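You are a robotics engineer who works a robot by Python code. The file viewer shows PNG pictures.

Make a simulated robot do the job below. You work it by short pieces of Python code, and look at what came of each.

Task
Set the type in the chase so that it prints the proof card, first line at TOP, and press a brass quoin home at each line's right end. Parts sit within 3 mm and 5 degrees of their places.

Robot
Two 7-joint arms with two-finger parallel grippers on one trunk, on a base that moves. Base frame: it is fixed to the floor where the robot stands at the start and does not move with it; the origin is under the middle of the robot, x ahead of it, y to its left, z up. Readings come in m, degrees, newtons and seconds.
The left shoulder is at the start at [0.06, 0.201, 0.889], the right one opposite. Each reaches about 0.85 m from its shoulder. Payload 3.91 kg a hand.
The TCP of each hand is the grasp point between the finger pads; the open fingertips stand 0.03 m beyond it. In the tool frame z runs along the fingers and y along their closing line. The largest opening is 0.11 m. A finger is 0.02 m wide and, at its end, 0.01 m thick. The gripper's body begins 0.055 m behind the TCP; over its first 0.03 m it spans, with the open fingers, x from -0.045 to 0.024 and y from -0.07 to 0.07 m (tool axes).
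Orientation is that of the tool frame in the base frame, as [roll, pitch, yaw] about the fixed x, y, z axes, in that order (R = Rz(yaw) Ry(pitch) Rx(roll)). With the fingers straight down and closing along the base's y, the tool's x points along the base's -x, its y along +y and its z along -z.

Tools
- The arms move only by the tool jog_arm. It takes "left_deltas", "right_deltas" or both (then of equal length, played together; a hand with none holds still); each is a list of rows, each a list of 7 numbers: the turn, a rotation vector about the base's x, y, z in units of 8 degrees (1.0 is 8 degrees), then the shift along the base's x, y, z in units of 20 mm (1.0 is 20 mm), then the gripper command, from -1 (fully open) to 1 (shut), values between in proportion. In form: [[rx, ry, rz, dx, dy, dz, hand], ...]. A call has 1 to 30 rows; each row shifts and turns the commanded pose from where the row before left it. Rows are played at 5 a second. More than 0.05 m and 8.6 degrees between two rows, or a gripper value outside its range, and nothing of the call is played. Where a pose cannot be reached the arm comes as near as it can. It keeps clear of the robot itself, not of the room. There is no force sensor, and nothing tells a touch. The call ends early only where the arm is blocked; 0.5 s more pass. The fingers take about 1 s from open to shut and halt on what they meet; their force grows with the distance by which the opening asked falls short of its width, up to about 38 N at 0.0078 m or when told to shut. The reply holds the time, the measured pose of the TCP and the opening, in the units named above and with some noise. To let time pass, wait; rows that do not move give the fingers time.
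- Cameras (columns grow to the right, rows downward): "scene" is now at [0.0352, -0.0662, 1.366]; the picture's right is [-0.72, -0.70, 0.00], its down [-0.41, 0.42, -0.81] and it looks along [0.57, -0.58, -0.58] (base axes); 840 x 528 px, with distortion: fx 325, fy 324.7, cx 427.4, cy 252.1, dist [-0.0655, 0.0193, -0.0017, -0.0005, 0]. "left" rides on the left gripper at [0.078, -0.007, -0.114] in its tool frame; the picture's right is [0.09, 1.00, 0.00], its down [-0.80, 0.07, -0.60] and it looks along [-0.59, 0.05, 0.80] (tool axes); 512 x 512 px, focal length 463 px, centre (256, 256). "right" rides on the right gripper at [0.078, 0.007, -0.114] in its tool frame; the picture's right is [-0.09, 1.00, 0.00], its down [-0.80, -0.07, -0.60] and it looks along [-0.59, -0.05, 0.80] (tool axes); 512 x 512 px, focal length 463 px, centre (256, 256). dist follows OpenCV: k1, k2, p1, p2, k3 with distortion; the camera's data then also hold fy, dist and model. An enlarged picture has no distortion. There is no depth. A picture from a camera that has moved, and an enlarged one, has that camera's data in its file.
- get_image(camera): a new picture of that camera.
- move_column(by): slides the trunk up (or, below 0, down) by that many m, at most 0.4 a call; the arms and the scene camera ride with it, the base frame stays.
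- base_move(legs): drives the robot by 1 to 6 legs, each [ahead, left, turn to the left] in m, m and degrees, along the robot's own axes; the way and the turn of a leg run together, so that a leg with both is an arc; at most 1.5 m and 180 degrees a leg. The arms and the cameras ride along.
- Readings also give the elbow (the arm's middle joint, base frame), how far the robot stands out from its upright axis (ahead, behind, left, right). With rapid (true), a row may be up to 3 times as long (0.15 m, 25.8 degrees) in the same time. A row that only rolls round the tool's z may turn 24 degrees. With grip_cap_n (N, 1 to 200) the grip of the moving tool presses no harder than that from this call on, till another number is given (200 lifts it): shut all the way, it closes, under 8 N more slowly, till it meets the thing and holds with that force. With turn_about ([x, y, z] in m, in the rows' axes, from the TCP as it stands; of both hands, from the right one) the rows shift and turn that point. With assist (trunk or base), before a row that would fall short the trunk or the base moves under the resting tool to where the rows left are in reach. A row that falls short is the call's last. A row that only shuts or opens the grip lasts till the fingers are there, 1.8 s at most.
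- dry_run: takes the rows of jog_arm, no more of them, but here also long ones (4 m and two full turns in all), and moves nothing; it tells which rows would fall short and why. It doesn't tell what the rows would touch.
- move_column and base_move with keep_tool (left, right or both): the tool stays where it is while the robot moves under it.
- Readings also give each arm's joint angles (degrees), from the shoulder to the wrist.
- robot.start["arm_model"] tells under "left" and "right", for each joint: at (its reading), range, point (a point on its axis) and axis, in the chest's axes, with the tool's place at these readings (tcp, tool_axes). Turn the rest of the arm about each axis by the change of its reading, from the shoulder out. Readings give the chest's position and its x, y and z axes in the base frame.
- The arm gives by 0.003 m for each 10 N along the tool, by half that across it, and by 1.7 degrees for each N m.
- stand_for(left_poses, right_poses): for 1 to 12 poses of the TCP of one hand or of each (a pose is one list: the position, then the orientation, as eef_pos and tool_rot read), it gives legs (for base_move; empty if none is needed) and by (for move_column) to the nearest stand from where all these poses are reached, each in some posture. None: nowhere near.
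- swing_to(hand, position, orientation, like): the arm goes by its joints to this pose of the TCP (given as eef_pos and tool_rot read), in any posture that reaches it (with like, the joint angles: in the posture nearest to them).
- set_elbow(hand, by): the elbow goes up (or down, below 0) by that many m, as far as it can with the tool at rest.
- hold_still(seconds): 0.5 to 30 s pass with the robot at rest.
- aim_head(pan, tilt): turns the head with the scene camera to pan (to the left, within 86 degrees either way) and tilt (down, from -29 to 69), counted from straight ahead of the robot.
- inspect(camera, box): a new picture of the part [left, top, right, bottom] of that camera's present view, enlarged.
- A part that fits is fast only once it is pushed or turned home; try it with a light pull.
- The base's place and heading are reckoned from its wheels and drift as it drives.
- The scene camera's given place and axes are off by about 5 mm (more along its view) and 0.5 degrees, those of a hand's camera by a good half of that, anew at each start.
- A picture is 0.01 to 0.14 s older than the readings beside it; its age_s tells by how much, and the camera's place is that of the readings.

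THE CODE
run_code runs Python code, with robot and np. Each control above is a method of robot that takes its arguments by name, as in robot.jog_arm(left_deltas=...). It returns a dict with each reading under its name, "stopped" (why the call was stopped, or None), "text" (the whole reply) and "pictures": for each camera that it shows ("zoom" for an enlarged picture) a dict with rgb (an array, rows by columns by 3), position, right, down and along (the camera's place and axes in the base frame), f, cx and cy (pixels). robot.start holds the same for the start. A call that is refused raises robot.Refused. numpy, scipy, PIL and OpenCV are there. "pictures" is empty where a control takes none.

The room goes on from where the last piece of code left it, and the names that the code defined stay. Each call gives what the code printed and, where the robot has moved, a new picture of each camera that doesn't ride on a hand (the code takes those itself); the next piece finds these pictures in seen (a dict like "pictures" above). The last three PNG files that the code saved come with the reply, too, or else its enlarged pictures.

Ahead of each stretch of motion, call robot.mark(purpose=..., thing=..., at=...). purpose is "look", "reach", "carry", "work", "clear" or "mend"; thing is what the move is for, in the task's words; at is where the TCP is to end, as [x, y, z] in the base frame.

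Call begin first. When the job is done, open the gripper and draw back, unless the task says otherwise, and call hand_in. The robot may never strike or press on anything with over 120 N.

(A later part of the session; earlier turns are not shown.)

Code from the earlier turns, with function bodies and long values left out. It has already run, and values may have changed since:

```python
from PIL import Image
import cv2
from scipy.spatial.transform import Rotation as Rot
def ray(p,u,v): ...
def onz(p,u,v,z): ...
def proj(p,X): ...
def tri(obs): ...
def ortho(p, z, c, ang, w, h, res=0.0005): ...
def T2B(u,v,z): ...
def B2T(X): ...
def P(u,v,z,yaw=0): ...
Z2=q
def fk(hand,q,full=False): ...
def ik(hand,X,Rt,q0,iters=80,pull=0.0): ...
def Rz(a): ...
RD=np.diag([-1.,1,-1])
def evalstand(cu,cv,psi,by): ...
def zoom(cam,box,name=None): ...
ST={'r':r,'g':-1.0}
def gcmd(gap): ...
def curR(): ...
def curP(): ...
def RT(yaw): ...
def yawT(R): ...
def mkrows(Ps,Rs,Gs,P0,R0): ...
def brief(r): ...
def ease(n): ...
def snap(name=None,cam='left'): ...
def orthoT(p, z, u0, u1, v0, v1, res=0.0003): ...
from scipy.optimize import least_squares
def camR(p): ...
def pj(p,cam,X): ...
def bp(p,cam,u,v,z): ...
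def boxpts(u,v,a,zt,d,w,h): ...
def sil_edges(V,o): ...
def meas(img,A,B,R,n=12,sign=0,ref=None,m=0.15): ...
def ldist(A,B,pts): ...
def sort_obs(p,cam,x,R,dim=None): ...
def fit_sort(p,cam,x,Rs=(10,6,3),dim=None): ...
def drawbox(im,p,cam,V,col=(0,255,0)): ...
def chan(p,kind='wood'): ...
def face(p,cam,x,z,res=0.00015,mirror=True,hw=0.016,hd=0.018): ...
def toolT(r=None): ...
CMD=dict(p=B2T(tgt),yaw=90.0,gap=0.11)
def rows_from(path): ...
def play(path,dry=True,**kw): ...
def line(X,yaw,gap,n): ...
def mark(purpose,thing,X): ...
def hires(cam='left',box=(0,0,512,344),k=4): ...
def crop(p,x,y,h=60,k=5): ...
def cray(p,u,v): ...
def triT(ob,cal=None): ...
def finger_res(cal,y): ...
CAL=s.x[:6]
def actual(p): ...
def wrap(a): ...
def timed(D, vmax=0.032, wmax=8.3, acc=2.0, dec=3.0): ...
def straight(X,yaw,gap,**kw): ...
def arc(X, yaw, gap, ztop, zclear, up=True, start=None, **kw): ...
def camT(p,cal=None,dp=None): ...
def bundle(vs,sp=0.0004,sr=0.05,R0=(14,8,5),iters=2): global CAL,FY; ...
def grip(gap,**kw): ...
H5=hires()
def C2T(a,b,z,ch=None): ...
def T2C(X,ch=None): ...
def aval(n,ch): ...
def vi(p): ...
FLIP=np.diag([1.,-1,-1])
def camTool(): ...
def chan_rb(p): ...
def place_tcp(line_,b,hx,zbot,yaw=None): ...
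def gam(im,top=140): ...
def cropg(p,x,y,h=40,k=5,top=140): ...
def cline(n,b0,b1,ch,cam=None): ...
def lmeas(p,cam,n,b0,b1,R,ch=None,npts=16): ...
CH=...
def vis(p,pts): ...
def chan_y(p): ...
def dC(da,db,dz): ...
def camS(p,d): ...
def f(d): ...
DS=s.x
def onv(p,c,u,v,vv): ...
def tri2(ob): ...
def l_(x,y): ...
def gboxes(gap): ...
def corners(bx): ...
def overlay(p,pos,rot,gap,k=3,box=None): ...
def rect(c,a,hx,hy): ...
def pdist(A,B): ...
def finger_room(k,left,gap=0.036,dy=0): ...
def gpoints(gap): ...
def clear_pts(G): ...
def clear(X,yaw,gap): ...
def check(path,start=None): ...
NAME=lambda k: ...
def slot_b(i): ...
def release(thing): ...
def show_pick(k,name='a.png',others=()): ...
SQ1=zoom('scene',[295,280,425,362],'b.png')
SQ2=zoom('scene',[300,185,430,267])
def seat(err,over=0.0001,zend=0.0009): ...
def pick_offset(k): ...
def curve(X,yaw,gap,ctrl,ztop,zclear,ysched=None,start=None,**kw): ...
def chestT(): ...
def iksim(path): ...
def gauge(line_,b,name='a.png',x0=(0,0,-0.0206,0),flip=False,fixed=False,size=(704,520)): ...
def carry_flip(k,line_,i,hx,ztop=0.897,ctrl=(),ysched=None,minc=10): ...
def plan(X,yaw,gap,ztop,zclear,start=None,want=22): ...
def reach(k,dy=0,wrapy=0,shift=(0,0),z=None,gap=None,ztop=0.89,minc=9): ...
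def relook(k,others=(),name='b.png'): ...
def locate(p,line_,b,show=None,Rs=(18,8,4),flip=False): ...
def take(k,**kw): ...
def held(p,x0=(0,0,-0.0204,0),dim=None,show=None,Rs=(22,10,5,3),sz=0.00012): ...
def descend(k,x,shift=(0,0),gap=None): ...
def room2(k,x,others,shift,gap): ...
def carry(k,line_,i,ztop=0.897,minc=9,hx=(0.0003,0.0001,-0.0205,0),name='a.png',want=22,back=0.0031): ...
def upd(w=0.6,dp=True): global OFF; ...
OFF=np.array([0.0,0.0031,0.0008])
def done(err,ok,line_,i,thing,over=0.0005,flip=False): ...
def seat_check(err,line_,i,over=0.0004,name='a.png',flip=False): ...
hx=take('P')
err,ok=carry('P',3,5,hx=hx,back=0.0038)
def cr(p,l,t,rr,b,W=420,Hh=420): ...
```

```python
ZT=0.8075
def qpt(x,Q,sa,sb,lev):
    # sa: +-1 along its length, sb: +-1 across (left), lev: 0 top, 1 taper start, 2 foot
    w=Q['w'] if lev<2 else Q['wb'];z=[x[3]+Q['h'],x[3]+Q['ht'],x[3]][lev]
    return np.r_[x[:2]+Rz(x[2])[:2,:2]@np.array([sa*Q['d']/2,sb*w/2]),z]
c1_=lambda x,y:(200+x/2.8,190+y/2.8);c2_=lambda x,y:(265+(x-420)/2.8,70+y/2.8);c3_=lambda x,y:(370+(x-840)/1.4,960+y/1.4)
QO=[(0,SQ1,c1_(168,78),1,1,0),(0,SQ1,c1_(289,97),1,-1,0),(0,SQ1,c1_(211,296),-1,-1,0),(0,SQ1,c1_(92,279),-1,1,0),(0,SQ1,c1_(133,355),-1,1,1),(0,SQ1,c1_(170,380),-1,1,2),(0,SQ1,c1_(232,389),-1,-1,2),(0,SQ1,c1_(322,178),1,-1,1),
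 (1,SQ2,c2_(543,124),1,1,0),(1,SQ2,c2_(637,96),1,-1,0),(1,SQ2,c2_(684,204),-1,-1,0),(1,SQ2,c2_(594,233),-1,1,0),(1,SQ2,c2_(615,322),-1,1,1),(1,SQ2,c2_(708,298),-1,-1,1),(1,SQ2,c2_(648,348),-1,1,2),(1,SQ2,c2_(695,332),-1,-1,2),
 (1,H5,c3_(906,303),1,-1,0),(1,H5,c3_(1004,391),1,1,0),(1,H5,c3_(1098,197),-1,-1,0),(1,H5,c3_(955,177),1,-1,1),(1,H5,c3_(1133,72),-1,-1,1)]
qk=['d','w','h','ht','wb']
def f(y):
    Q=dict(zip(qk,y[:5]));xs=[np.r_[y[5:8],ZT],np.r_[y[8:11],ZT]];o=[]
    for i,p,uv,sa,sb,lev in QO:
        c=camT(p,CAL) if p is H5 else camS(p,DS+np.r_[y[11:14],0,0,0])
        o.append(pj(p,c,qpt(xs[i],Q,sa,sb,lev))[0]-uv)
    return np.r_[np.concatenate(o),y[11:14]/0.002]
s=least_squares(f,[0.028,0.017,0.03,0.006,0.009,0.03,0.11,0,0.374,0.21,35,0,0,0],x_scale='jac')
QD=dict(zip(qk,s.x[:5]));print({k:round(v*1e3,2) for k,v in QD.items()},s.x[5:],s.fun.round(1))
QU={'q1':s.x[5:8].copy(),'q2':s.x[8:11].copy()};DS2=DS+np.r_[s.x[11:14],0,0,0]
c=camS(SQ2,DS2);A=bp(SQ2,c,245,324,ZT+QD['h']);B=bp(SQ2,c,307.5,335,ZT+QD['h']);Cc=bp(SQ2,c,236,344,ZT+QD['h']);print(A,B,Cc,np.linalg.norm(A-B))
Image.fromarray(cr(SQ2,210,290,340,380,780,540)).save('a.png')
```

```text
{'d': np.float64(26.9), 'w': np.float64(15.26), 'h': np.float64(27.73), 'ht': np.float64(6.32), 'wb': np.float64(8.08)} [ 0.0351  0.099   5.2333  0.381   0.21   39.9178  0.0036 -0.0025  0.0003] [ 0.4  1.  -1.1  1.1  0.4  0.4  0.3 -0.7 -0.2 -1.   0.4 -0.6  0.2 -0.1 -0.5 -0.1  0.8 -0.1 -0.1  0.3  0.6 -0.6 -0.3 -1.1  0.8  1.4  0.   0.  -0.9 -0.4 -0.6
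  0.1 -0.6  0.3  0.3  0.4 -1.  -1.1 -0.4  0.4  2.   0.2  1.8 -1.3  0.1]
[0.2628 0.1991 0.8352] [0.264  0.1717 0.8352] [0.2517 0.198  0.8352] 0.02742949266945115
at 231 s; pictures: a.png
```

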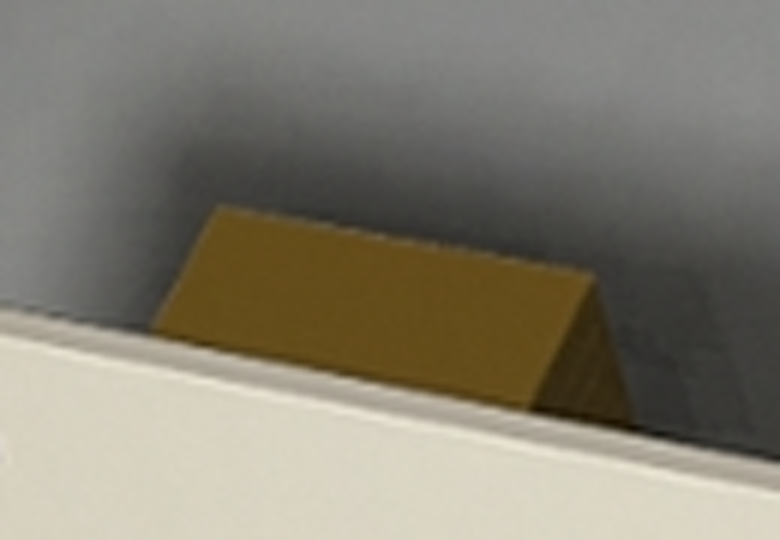

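```python
from scipy.spatial import ConvexHull
def qverts(x,Q): return np.array([qpt(x,Q,sa,sb,lev) for lev in (0,1,2) for sa in (1,-1) for sb in (1,-1)])
def qdraw(im,p,cam,V,col=(0,255,0)):
    Pp=((pj(p,cam,V)-.5)*16).astype(int);E=[(0,1),(1,3),(3,2),(2,0)]
    h=ConvexHull(Pp).vertices;E+=[(h[i],h[(i+1)%len(h)]) for i in range(len(h))]
    for a,b in E: cv2.line(im,tuple(Pp[a].tolist()),tuple(Pp[b].tolist()),col,1,cv2.LINE_AA,4)
def qobs(p,cam,V,R,mask=None):
    Pp=pj(p,cam,V);h=ConvexHull(Pp).vertices;ob=[]
    for i in range(len(h)):
        a,b=h[i],h[(i+1)%len(h)];pts=meas(chan_rb(p),Pp[a],Pp[b],R,n=int(np.clip(np.linalg.norm(Pp[a]-Pp[b])/14,3,14)),sign=1,ref=Pp.mean(0))
        if len(pts) and mask is not None: pts=pts[mask(pts)]
        if len(pts): ob.append(((a,b),pts))
    return ob
def fit_quoin(p,cam,x,Rs=(40,20,8,4),Q=None,freez=False,mask=None):
    Q=Q or QD;x=np.array(x,float);z0=x[3]
    for R in Rs:
        ob=qobs(p,cam,qverts(x,Q),R,mask)
        def f(y):
            Pp=pj(p,cam,qverts(y,Q));return np.concatenate([ldist(Pp[a],Pp[b],pts) for (a,b),pts in ob]+[np.full(8,(y[3]-z0)/(0.004 if freez else 0.0002))])
        s=least_squares(f,x,loss='soft_l1',f_scale=max(1,R/4),x_scale=[1e-3,1e-3,1,1e-3]);x=s.x
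    return x,ob,float(np.median(np.abs(s.fun[:-8])))
QU['q3']=np.array([0.2557,0.185,92.5])
ZQ=ZT+0.028-0.009+0.0273
def reach_q(k,yaw,z=0.877,ztop=0.895,gap=0.038,minc=9):
    X=np.r_[QU[k][:2],z]
    path,c=plan(X-OFF,yaw,gap,ztop,(0.874,0.88));print(k,'rows',len(path),'clear',c);assert c.min()>=minc
    print(robot.dry_run(left_deltas=rows_from(path[:30]))['text'],iksim(path)[-1])
    mark('reach','brass quoin',np.r_[X[:2],ZQ]);r=play(path);brief(r)
def relook_q(k,name='b.png'):
    p=hires(box=(96,0,448,260));cam=camT(p,CAL);im=p['rgb'].copy();ST['p']=p
    x,ob,e=fit_quoin(p,cam,np.r_[QU[k],ZT]);print(k,x,'fit %.2f'%e);qdraw(im,p,cam,qverts(x,QD))
    Image.fromarray(im).resize((1056,780),Image.LANCZOS).save(name);return x
reach_q('q3',182.5);xq=relook_q('q3');HQ1=ST['p']
```

```text
q3 rows 15 clear [ 23. 141.  36.]
every row is in reach (array([ 14.,  32., -46.,  90.,  14.,  50., 144.]), np.float64(0.0), array([0.069, 0.035, 1.282]))
t 234.8 stop None T [0.2533 0.186  0.8757] yaw -177.6 rot [179.9, -0.2, -68.5] gap 0.037 
  q [14.8, 31.4, -45.4, 90.7, 13.0, 49.9, 143.9] elb [0.065 0.038 1.279] chest z 1.0267
q3 [ 0.257   0.187  92.4703  0.8074] fit 0.59
at 235 s; pictures: scene, b.png
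```

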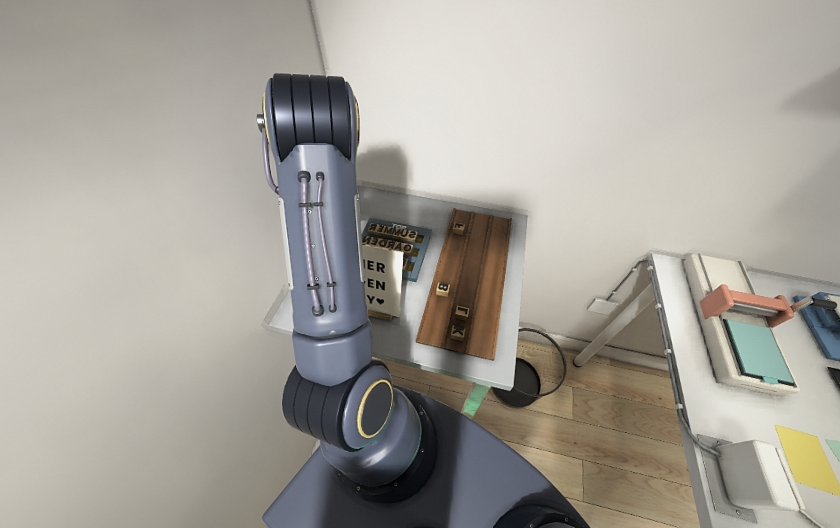

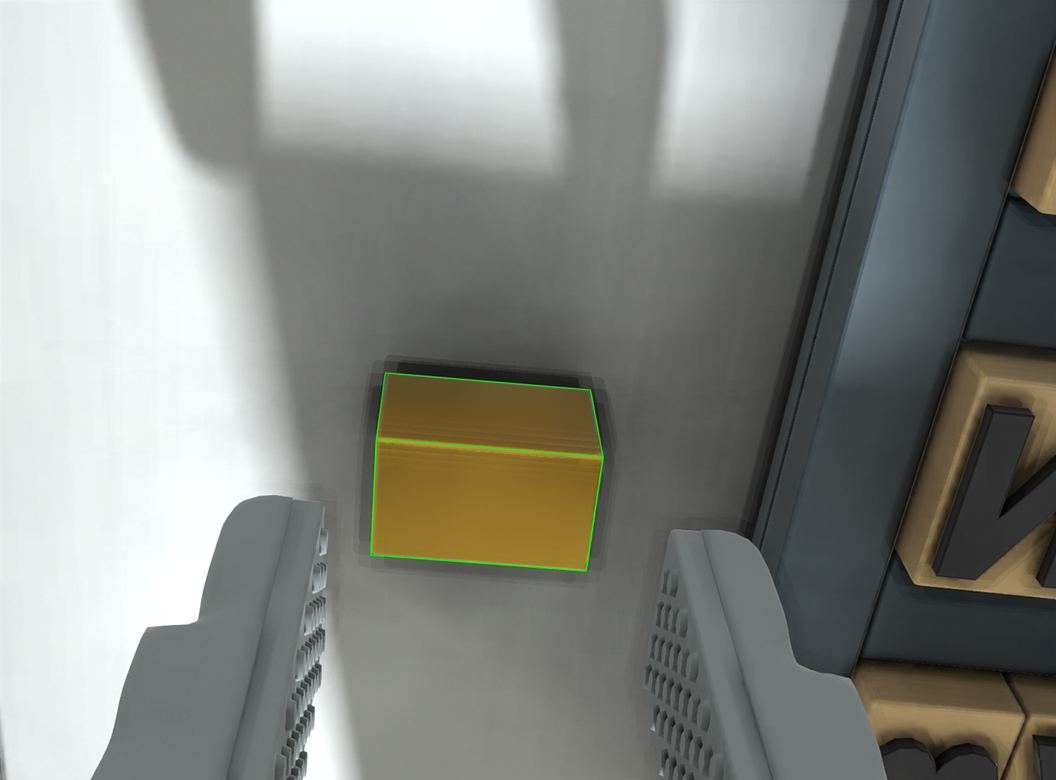

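```python
p=ST['p'];cam=camT(p,CAL);ob=qobs(p,cam,qverts(xq,QD),4)
def f(y):
    Q=dict(QD,d=y[3],w=y[4]);Pp=pj(p,cam,qverts(np.r_[y[:3],ZT],Q));return np.concatenate([ldist(Pp[a],Pp[b],pts) for (a,b),pts in ob])
s=least_squares(f,np.r_[xq[:3],QD['d'],QD['w']],loss='soft_l1',x_scale='jac');print(s.x,np.median(np.abs(s.fun)))
QD.update(d=s.x[3],w=0.0155);QGRIP=0.0185
def descend_q(x,sx=0.0015):
    R=Rz(CMD['yaw'])@RD;X=np.r_[x[:2]+R[:2,0]*sx,ZQ];d=X-toolT()[0]
    dy=(x[2]+90-CMD['yaw']+90)%180-90
    p=CMD['p'];y=CMD['yaw']+dy;g=CMD['gap']
    r=play([(p+d*[0.8,0.8,0.15],y,g),(p+d*[1,1,0.45],y,g),(p+d*[1,1,0.8],y,g),(p+d,y,g)],dry=False);brief(r)
def held_q(p,x0,show=None,Rs=(25,10,5,3)):
    # x0: foot centre in the upright tool frame: x, y, yaw (90 = length along y), z
    cam=camTool();x=np.array(x0,float);z0=x[3]
    def segs(y):
        V=qverts(y,QD);n=[i for i in range(4) if V[i][0]>y[0]];fa=[i for i in range(4) if V[i][0]<y[0]]
        return [(V[n[0]+4],V[n[1]+4]),(V[n[0]+4],V[n[0]+4]+(V[n[0]]-V[n[0]+4])*0.3),(V[n[1]+4],V[n[1]+4]+(V[n[1]]-V[n[1]+4])*0.3),(V[fa[0]],V[fa[1]])]
    for R in Rs:
        ctr=pj(p,cam,qverts(x,QD)[:8].mean(0))[0];M=[]
        for A,B in segs(x):
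            Pp=pj(p,cam,[A,B]);M.append(meas(chan_rb(p),Pp[0],Pp[1],R,n=10,sign=1,ref=ctr,m=0.12))
        def f(y):
            o=[]
            for (A,B),pts in zip(segs(y),M):
                Pp=pj(p,cam,[A,B]);o.append(ldist(Pp[0],Pp[1],pts))
            return np.concatenate(o+[np.full(4,(y[3]-z0)/0.0005),[(y[2]-90)/0.7,(y[1]-0.00015)/0.0005]])
        s=least_squares(f,x,loss='soft_l1',f_scale=max(1.0,R/4),x_scale=[1e-3,1e-3,1,1e-3]);x=s.x
    if show is not None: qdraw(show,p,cam,qverts(x,QD))
    return x,float(np.median(np.abs(s.fun[:-6]))),[len(m) for m in M]
descend_q(xq);r=grip(QGRIP);print(r['left_finger_gap'])
p=hires(box=(96,0,448,260));im=p['rgb'].copy();hq,e,n=held_q(p,(-0.0015,0.00015,90,ZT-toolT()[0][2]),show=im);print(hq,e,n)
Image.fromarray(im[450:1000,380:950]).save('a.png')
```

```text
[ 0.257   0.1871 92.3859  0.0269  0.015 ] 0.1755125164216657
t 235.8 stop None T [0.2592 0.1871 0.8542] yaw -177.6 rot [180.0, 0.1, -68.5] gap 0.037 
  q [17.1, 34.6, -43.8, 89.9, 15.1, 47.9, 142.7] elb [0.079 0.039 1.268] chest z 1.0267
0.0267
[-0.002   0.0005 90.0486 -0.0486] 0.2776355450904165 [10, 10, 10, 10]
at 237 s; pictures: scene, a.png
```

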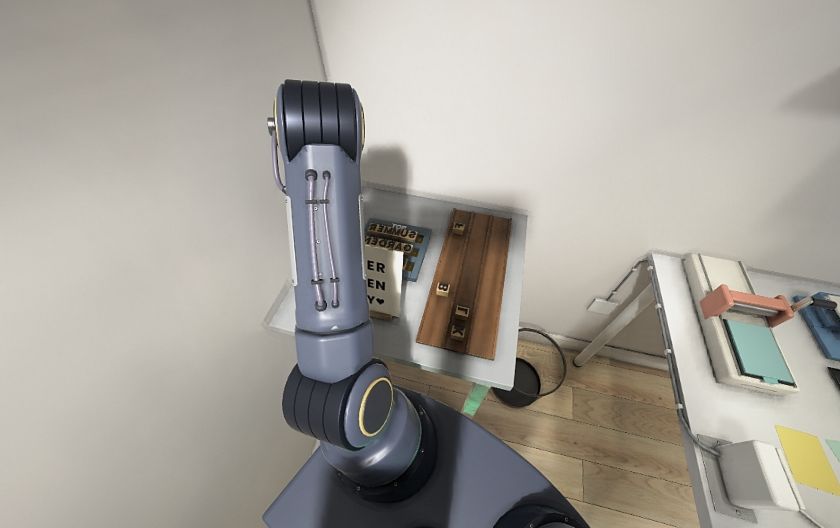

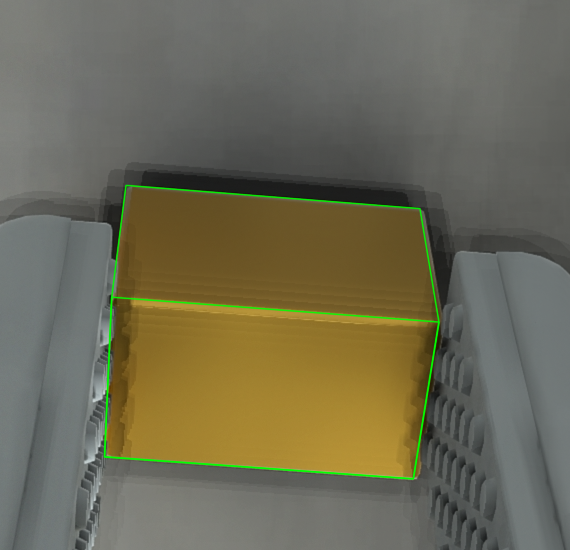

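```python
BQ=0.0083
def gauge_q(line_,x0,name='a.png',fixed=False,size=(1056,780)):
    p=hires(box=(96,0,448,260));im=p['rgb'].copy()
    if fixed: hq=np.array(x0);e1=0;n1=[];qdraw(im,p,camTool(),qverts(hq,QD))
    else: hq,e1,n1=held_q(p,x0,show=im)
    # place the camera on the chase's right bar and outer edges
    dp=np.zeros(6);zr=CH['zr']-0.0002;a0=(2-line_)*CH['pitch'];S=[]
    if line_==1: S.append((C2T(aval('of',CH),-0.012,zr),C2T(aval('of',CH),0.012,zr),C2T(0.1,0,zr),'grey',1))
    if line_==3: S.append((C2T(ON,-0.012,zr),C2T(ON,0.012,zr),C2T(-0.1,0,zr),'grey',1))
    ST['p']=p;ST['hq']=hq
    o,Rt=toolT();c=T2C(o+Rt@FLIP@np.array([hq[0],hq[1],hq[3]]))
    print('  held',(hq*[1e3,1e3,1,1e3]).round(2),'fit %.2f'%e1,n1,'| by readings a,b,z',((c-[a0,0,CH['zf']])*1e3).round(2))
    if name: Image.fromarray(im).resize(size,Image.LANCZOS).save(name)
ON=aval('on',CH)
def carry_q(line_,hq,ztop=0.905,minc=9):
    yw=90+CH['yaw'];X=C2T((2-line_)*CH['pitch'],BQ-0.0005,CH['zr']+0.006)-Rz(yw+180)@np.array([hq[0],hq[1],hq[3]])
    path,c=plan(X-OFF,yw,QGRIP,ztop,(0.894,0.896));print('rows',len(path),'clear',c);assert c.min()>=minc
    mark('carry','brass quoin to line %d'%line_,X-[0,0,0.016]);r=play(path);brief(r)
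carry_q(1,hq);gauge_q(1,hq)
```

```text
rows 16 clear [ 74. 122.  35.]
t 240.2 stop None T [ 0.3136 -0.0116  0.8752] yaw 91.0 rot [180.0, -0.3, -159.9] gap 0.0267 
  q [4.2, 35.1, -23.5, 89.5, -6.3, 49.9, 92.8] elb [ 0.074 -0.     1.285] chest z 1.0283
  held [ -3.27   0.08  89.97 -50.55] fit 0.38 [10, 10, 10, 10] | by readings a,b,z [-1.78  8.92 12.26]
at 240 s; pictures: scene, a.png
```

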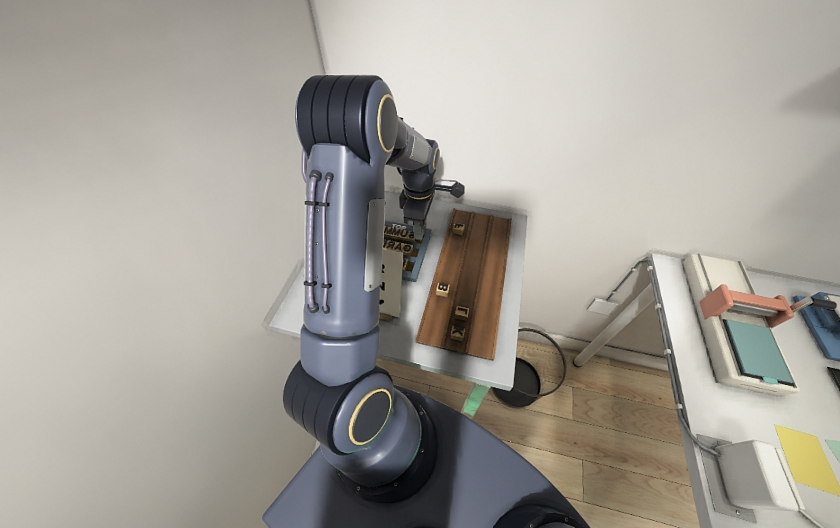

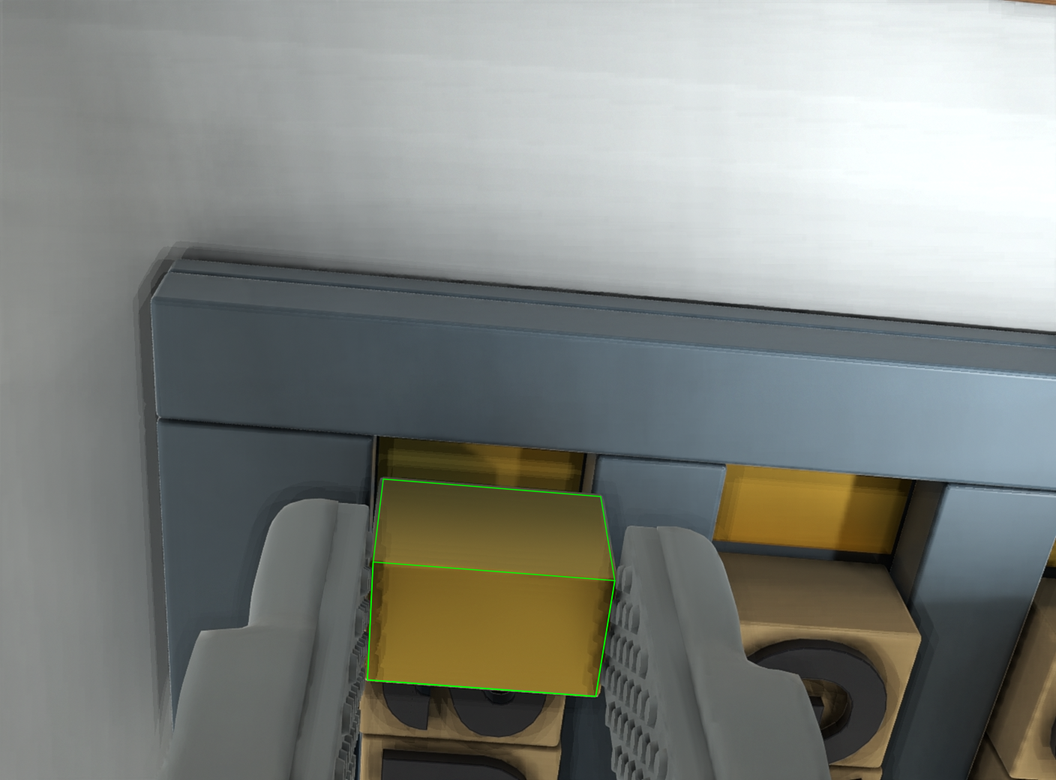

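```python
def locate_q(p,line_,show=None,Rs=(18,8,4),empty=()):
    dp=np.zeros(6);zr=CH['zr']-0.0002;zy=CH['zf']+0.0002;a0=(2-line_)*CH['pitch'];h=CH['cw']/2;S=[]
    if line_==1: S.append((C2T(aval('of',CH),-0.011,zr),C2T(aval('of',CH),0.012,zr),C2T(0.1,0,zr),'g',1))
    if line_==3: S.append((C2T(ON,-0.011,zr),C2T(ON,0.010,zr),C2T(-0.1,0,zr),'g',1))
    S.append((C2T(a0+h*0.8,0,zr),C2T(a0-h*0.7,0,zr),C2T(a0,0.01,zr),'y',0.5))
    for sg in (1,-1): S.append((C2T(a0+sg*0.01395,0.0042,zy),C2T(a0+sg*0.01395,0.008,zy),C2T(a0,0.006,zy),'y',0.5))
    for ln in empty:
        a1=(2-ln)*CH['pitch'];sg=1 if ln>line_ else -1
        S.append((C2T(a1+sg*h,0.001,zr),C2T(a1+sg*h,0.008,zr),C2T(a1,0.005,zr),'y',1))
        S.append((C2T(a1+h*0.6,0,zr),C2T(a1-h*0.6,0,zr),C2T(a1,0.01,zr),'y',1))
    for R in Rs:
        cam=camT(p,CAL,dp);M=[]
        for A,B,rf,kind,w in S:
            Pp=pj(p,cam,[A,B,rf]);pts=meas(chan_y(p) if kind=='y' else chan(p,'grey'),Pp[0],Pp[1],R,n=10,sign=1,ref=Pp[2],m=0.03)
            if len(pts): M.append((np.array([A,B]),pts,w))
        def f(y):
            c=camT(p,CAL,y);o=[]
            for L_,pts,w in M:
                Pp=pj(p,c,L_);o.append(w*ldist(Pp[0],Pp[1],pts))
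            return np.concatenate(o+[y[:3]/[0.002,0.002,0.0003],y[3:]/np.radians([0.05,0.05,0.1])])
        s=least_squares(f,dp,loss='cauchy',f_scale=max(1.2,R/4),x_scale=[1e-3]*6);dp=s.x
    if show is not None:
        c=camT(p,CAL,dp)
        for L_,pts,w in M:
            Pp=pj(p,c,L_).astype(int);cv2.line(show,tuple(Pp[0].tolist()),tuple(Pp[1].tolist()),(0,255,255),1)
            for q in pts.astype(int): cv2.circle(show,tuple(q.tolist()),2,(255,0,0),-1)
    return dp,float(np.median(np.abs(s.fun[:-6]))),sum(len(m[1]) for m in M)
def gauge_q(line_,x0,name='a.png',fixed=False,empty=()):
    p=hires(box=(96,0,448,260));im=p['rgb'].copy()
    if fixed: hq=np.array(x0);e1=0;n1=[];qdraw(im,p,camTool(),qverts(hq,QD))
    else: hq,e1,n1=held_q(p,x0,show=im)
    dp,e2,n2=locate_q(p,line_,im,empty=empty);ST.update(p=p,hq=hq,dp=dp)
    o,Rt=toolT();Rt=Rot.from_rotvec(dp[3:]).as_matrix()@Rt
    c=T2C(o+dp[:3]+Rt@FLIP@np.array([hq[0],hq[1],hq[3]]))
    yaw=wrap(np.degrees(np.arctan2(-Rt[1,0],-Rt[0,0]))+hq[2]-180-CH['yaw'])
    err=np.r_[c-[(2-line_)*CH['pitch'],0,CH['zf']],yaw]
    print('  held',(hq*[1e3,1e3,1,1e3]).round(2),'fit %.2f'%e1,'| dp',(dp[:3]*1e3).round(2),'fit %.2f'%e2,n2,'| a,b,z,yaw',(err*[1e3,1e3,1e3,1]).round(2),'tcp z %.4f cmd %.4f'%(o[2]+dp[2],CMD['p'][2]))
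    if name: Image.fromarray(im[300:1040,150:1300]).save(name)
    return err
hq0=np.array([-0.0026,0.00017,90,-0.0495])
err=gauge_q(1,hq0,fixed=True,empty=(2,))
```

```text
held [ -2.6    0.17  90.   -49.5 ] fit 0.00 | dp [0.89 0.19 0.99] fit 0.15 59 | a,b,z,yaw [-0.8   8.44 14.31 -0.03] tcp z 0.8762 cmd 0.8764
at 240 s; pictures: a.png
```

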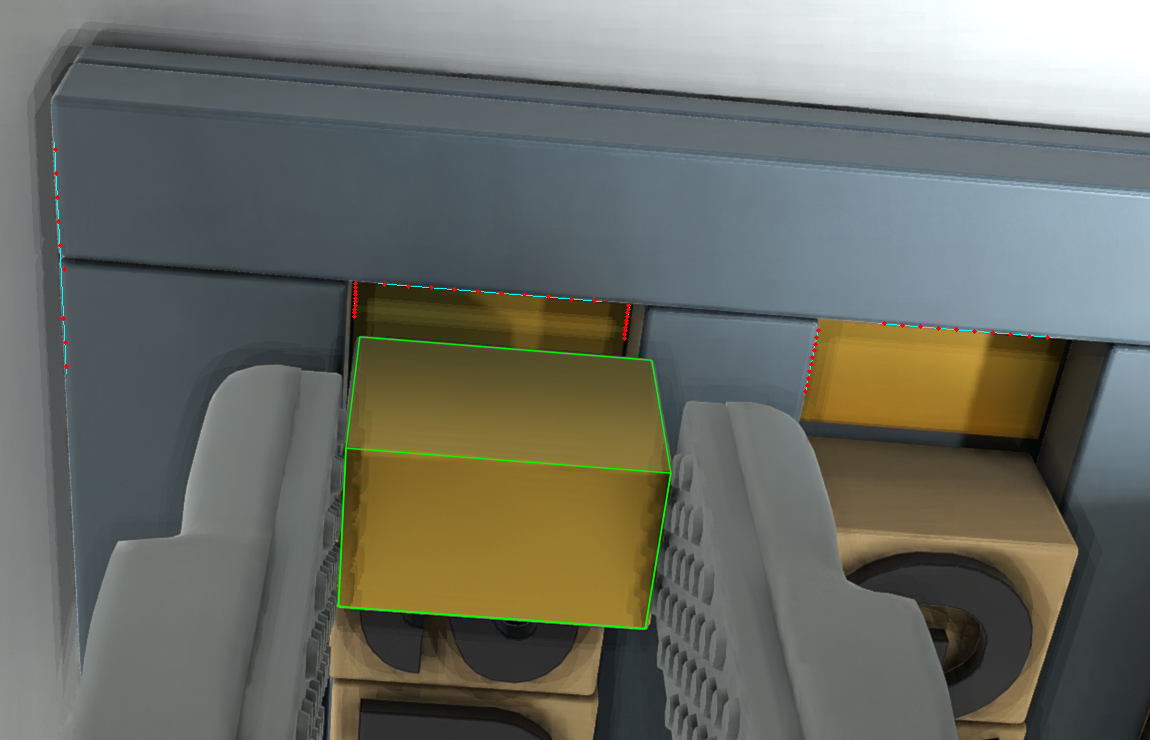

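```python
def lower_q(err,zend=0.0):
    p=CMD['p'];y=CMD['yaw']-err[3];g=CMD['gap'];dz=zend-err[2];da=-err[0]*0.85;db=BQ-err[1]
    return play([(p+dC(da,db,dz*t),y,g) for t in (0.06,0.3,0.55,0.8,1.0)],dry=False)
r=lower_q(err);brief(r)
err=gauge_q(1,hq0,fixed=True,empty=(2,))
print(held_q(ST['p'],hq0,Rs=(12,6,3)))
```

```text
t 241.7 stop None T [ 0.3139 -0.0108  0.8624] yaw 91.0 rot [179.9, -0.2, -159.9] gap 0.0267 
  q [4.8, 36.6, -23.4, 89.8, -6.0, 48.1, 92.7] elb [ 0.082 -0.004  1.277] chest z 1.0283
  held [ -2.6    0.17  90.   -49.5 ] fit 0.00 | dp [ 1.22 -1.19  0.32] fit 0.12 41 | a,b,z,yaw [-0.17  7.94  0.84  0.1 ] tcp z 0.8627 cmd 0.8621
(array([-0.0035,  0.0001, 90.0311, -0.0509]), 0.2804252646500046, [0, 10, 9, 6])
at 242 s; pictures: scene, a.png
```

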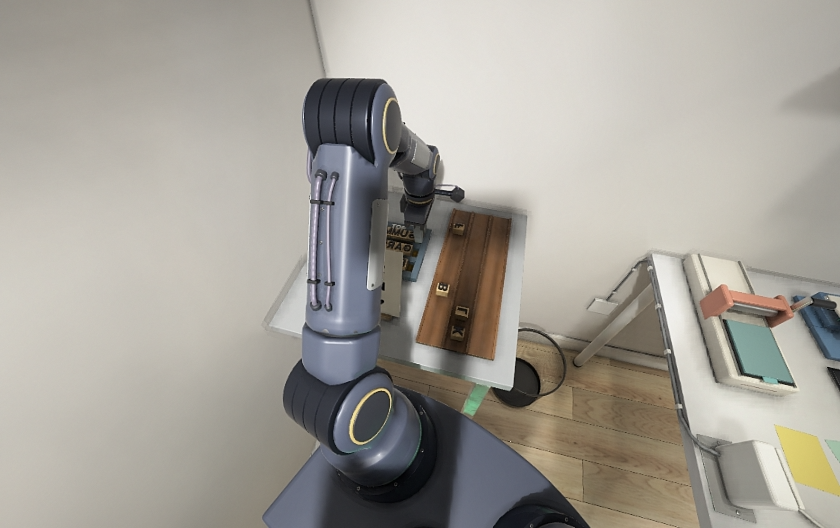

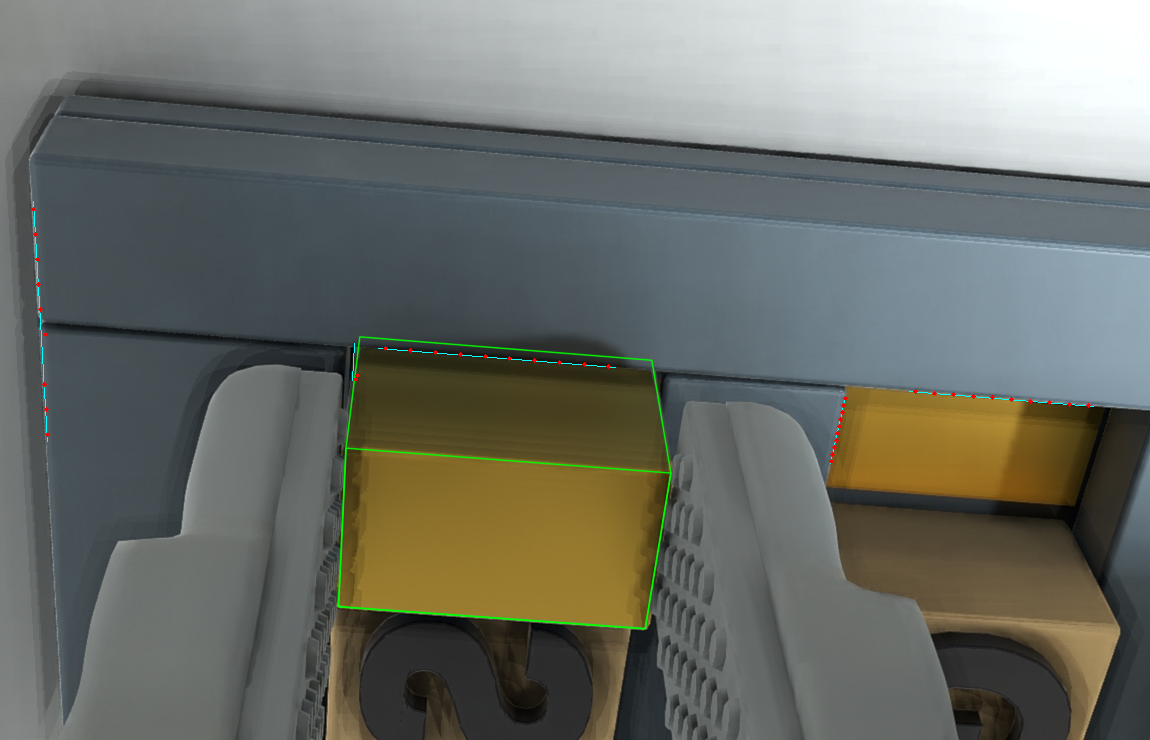

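```python
def push(dz,n=3):
    p=CMD['p'];return play([(p+[0,0,-dz*(i+1)/n],CMD['yaw'],CMD['gap']) for i in range(n)],dry=False)
mark('work','press brass quoin home',toolT()[0]-[0,0,0.003])
r=push(0.004);brief(r)
err=gauge_q(1,hq0,fixed=True,empty=(2,))
```

```text
t 242.3 stop None T [ 0.3142 -0.0113  0.8625] yaw 91.0 rot [179.9, -0.3, -159.9] gap 0.0267 
  q [4.9, 36.8, -23.3, 89.6, -5.9, 48.1, 92.6] elb [ 0.08  -0.002  1.276] chest z 1.0275
  held [ -2.6    0.17  90.   -49.5 ] fit 0.00 | dp [ 1.21 -1.32  0.33] fit 0.14 44 | a,b,z,yaw [0.06 7.22 0.95 0.08] tcp z 0.8628 cmd 0.8581
at 242 s; pictures: scene, a.png
```

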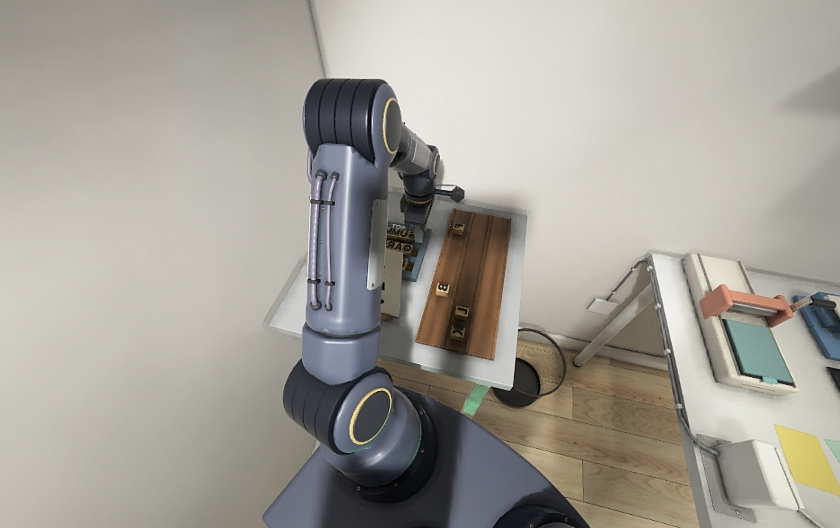

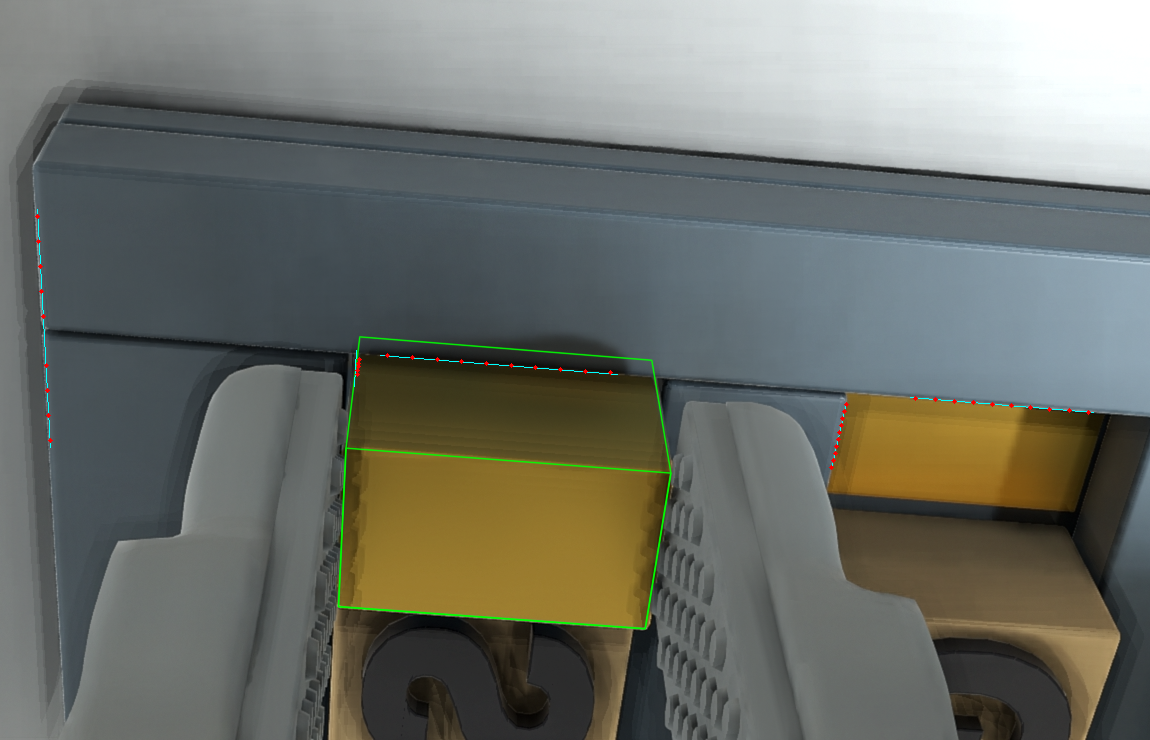

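```python
r=push(0.0045);brief(r)
err=gauge_q(1,hq0,fixed=True,empty=(2,))
```

```text
t 243.2 stop None T [ 0.3153 -0.0121  0.862 ] yaw 91.0 rot [-180.0, -0.3, -159.9] gap 0.0274 
  q [5.1, 37.0, -23.2, 89.4, -5.7, 48.0, 92.4] elb [ 0.084 -0.002  1.276] chest z 1.0267
  held [ -2.6    0.17  90.   -49.5 ] fit 0.00 | dp [ 0.09 -0.46  0.04] fit 0.12 44 | a,b,z,yaw [0.12 7.27 0.16 0.07] tcp z 0.8620 cmd 0.8536
at 243 s; pictures: scene, a.png
```

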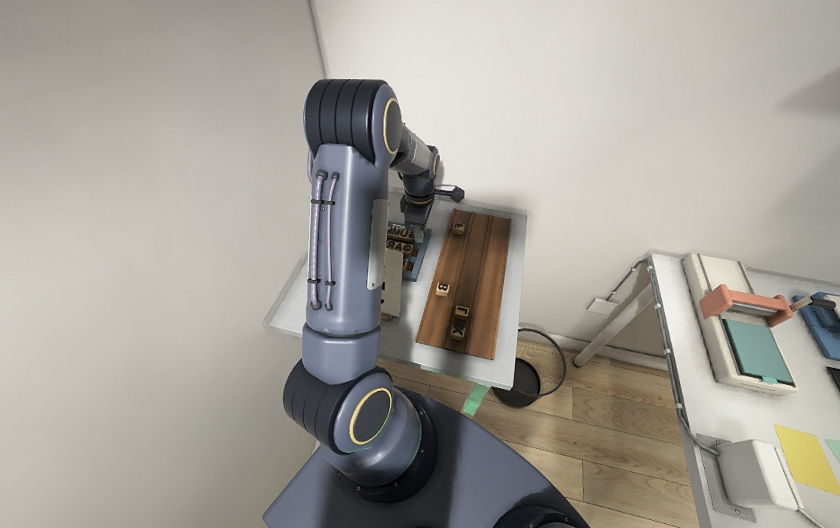

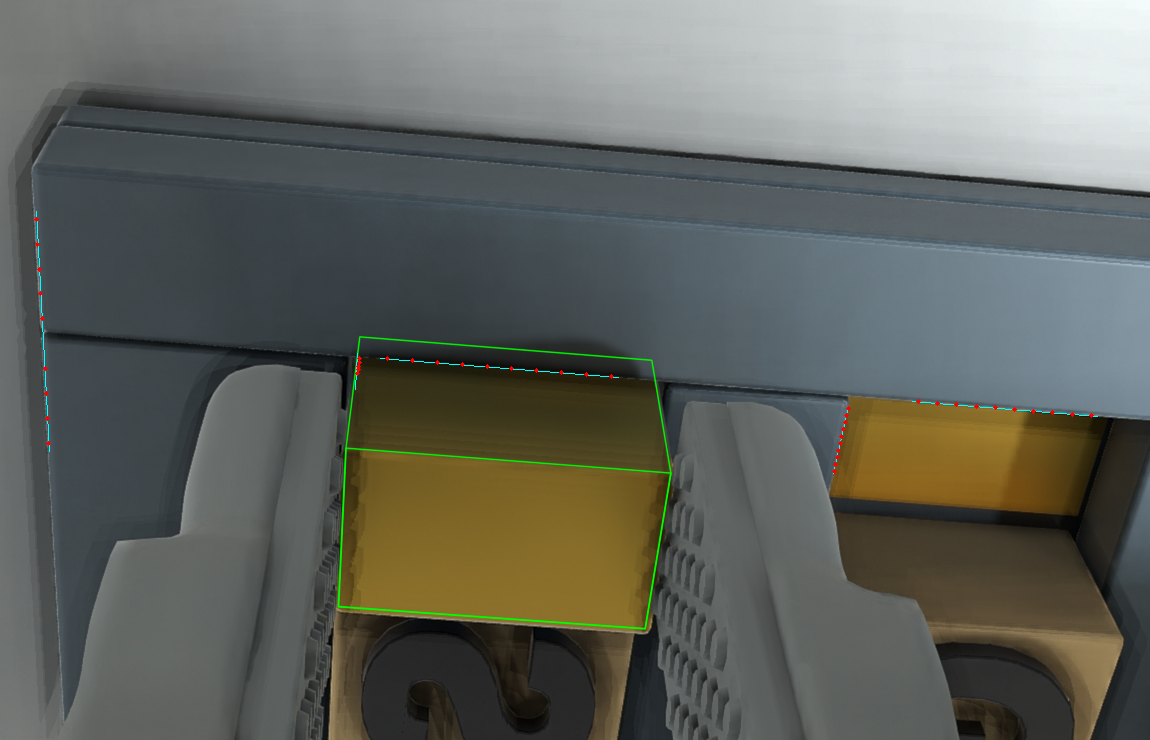

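```python
p=ST['p'];c=camT(p,CAL,ST['dp'])
Image.fromarray(np.hstack([cropg(p,215,435,50,6,top=200),cropg(p,1000,500,50,6,top=200)])).save('a.png')
bo=-CH['sb']
for z in (CH['zr'],CH['zf'],0.8084,0.8064,0.8044,0.8024):
    q=pj(p,c,[C2T(aval('of',CH),bo,z),C2T(0,bo,z)]);print(round(z,4),q[0].round(1),q[1].round(1))
```

```text
0.8223 [183.3 470.7] [1198.2  557.4]
0.8124 [205.2 431.5] [1171.3  515.2]
0.8084 [213.3 417. ] [1161.2  499.5]
0.8064 [217.3 409.8] [1156.3  491.8]
0.8044 [221.2 402.9] [1151.5  484.2]
0.8024 [225. 396.] [1146.8  476.8]
at 243 s; pictures: a.png
```

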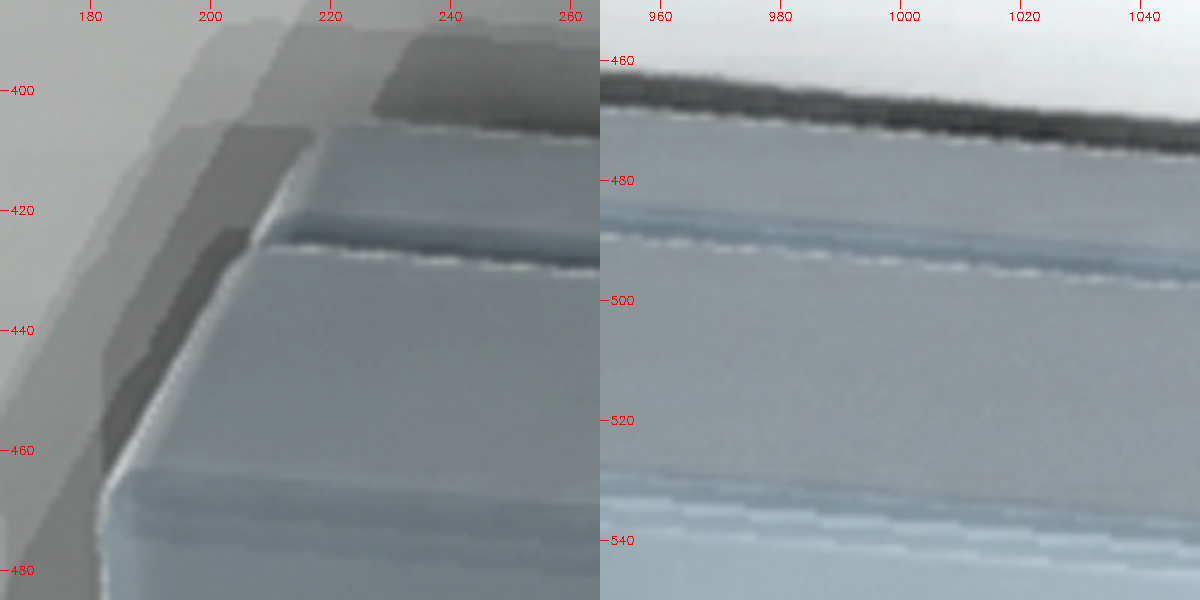

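```python
P_first=ST['p']
def top_edge(p):
    cam=camTool();V=qverts(hq0,QD);fa=[i for i in range(4) if V[i][0]<hq0[0]];Pp=pj(p,cam,V[fa])
    pts=meas(chan_rb(p),Pp[0],Pp[1],30,n=12,sign=1,ref=pj(p,cam,V[:8].mean(0))[0]);return np.median(ldist(Pp[0],Pp[1],pts)).round(1)
print('far edge px',top_edge(ST['p']))
r=push(0.004);brief(r)
err=gauge_q(1,hq0,fixed=True,empty=(2,));print('far edge px',top_edge(ST['p']))
```

```text
far edge px 4.0
t 244.0 stop None T [ 0.3162 -0.0125  0.8589] yaw 91.0 rot [-180.0, -0.3, -159.9] gap 0.0274 
  q [5.2, 37.2, -23.2, 89.4, -5.7, 47.7, 92.4] elb [ 0.084 -0.     1.277] chest z 1.0267
  held [ -2.6    0.17  90.   -49.5 ] fit 0.00 | dp [-0.84  0.05  1.14] fit 0.16 44 | a,b,z,yaw [ 0.14  7.46 -1.85  0.09] tcp z 0.8600 cmd 0.8496
far edge px 14.6
at 244 s; pictures: scene, a.png
```

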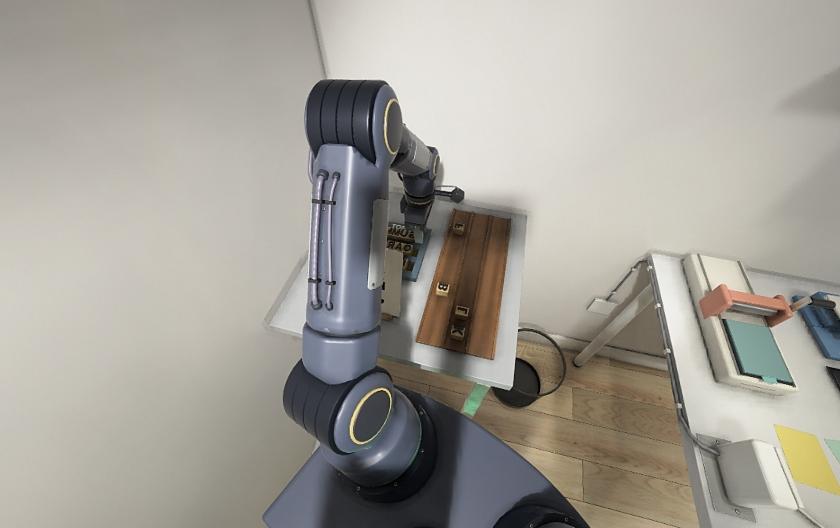

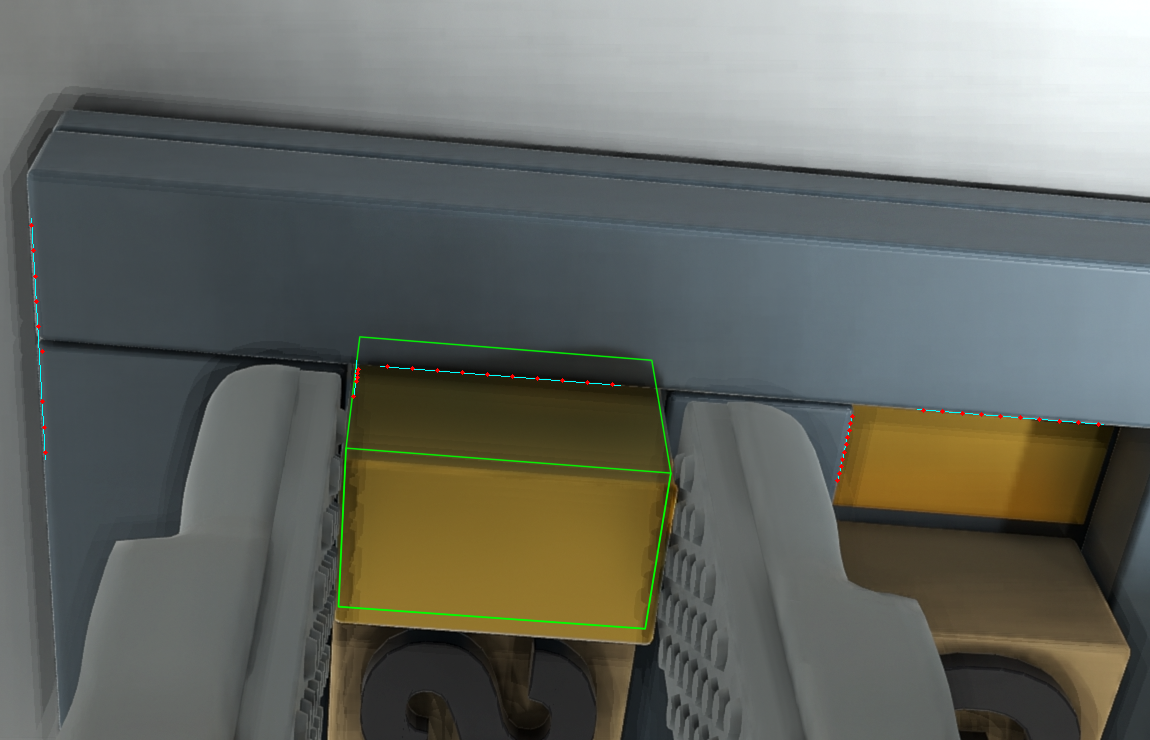

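```python
mark('work','try brass quoin with a light pull',toolT()[0])
r=push(-(0.8600+0.0025-CMD['p'][2]),n=4);brief(r)
err=gauge_q(1,hq0,fixed=True,empty=(2,));print('far edge px',top_edge(ST['p']))
```

```text
t 245.0 stop None T [ 0.3162 -0.0125  0.8589] yaw 91.0 rot [-180.0, -0.3, -159.9] gap 0.027 
  q [4.9, 36.8, -23.4, 90.0, -5.8, 47.6, 92.5] elb [ 0.081 -0.004  1.275] chest z 1.0267
  held [ -2.6    0.17  90.   -49.5 ] fit 0.00 | dp [-0.87  0.08  1.1 ] fit 0.20 47 | a,b,z,yaw [ 0.11  7.49 -1.88  0.07] tcp z 0.8600 cmd 0.8625
far edge px 14.8
at 245 s; pictures: scene, a.png
```

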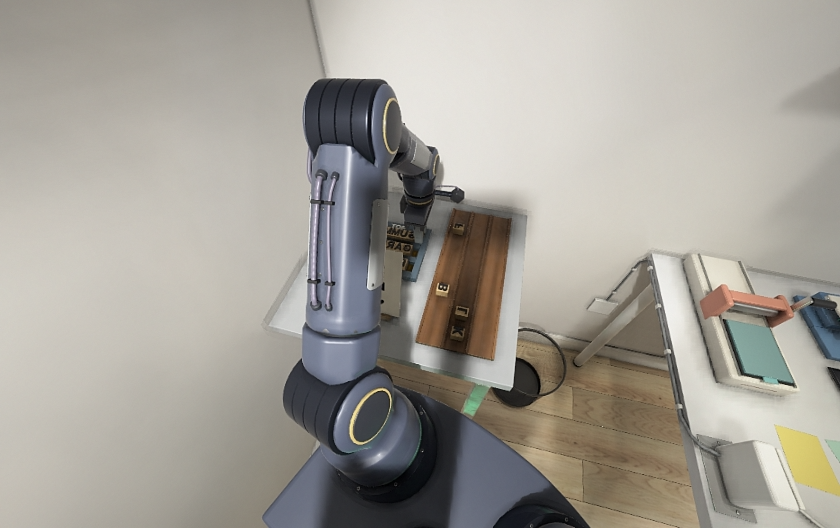

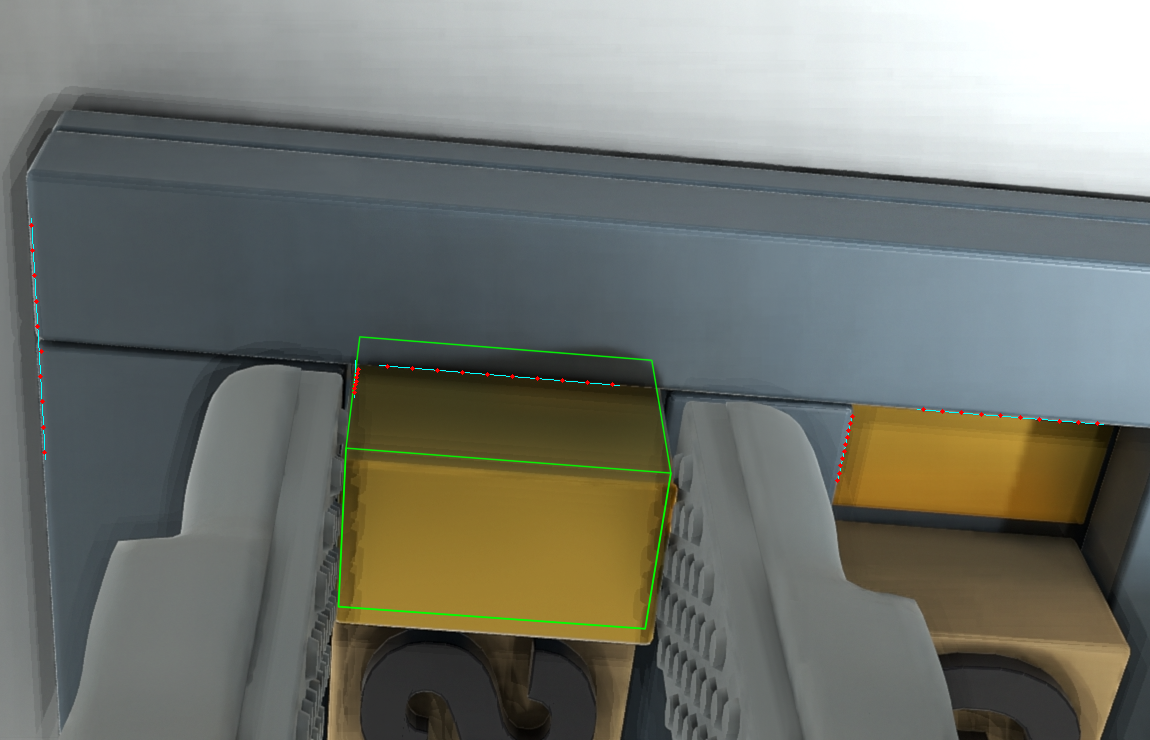

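```python
r=push(-0.0012,n=2);brief(r)
err=gauge_q(1,hq0,fixed=True,empty=(2,),name=None);print('far edge px',top_edge(ST['p']))
Image.fromarray(ST['p']['rgb'][560:1000,440:1100]).save('a.png')
```

```text
t 245.8 stop None T [ 0.3142 -0.0123  0.8643] yaw 91.0 rot [-180.0, -0.3, -159.9] gap 0.027 
  q [4.8, 36.4, -23.5, 89.8, -5.9, 48.1, 92.5] elb [ 0.083 -0.002  1.276] chest z 1.0271
  held [ -2.6    0.17  90.   -49.5 ] fit 0.00 | dp [ 0.74  1.32 -0.58] fit 0.10 48 | a,b,z,yaw [-0.31  8.92  1.84  0.05] tcp z 0.8637 cmd 0.8637
far edge px 14.8
at 246 s; pictures: scene, a.png
```

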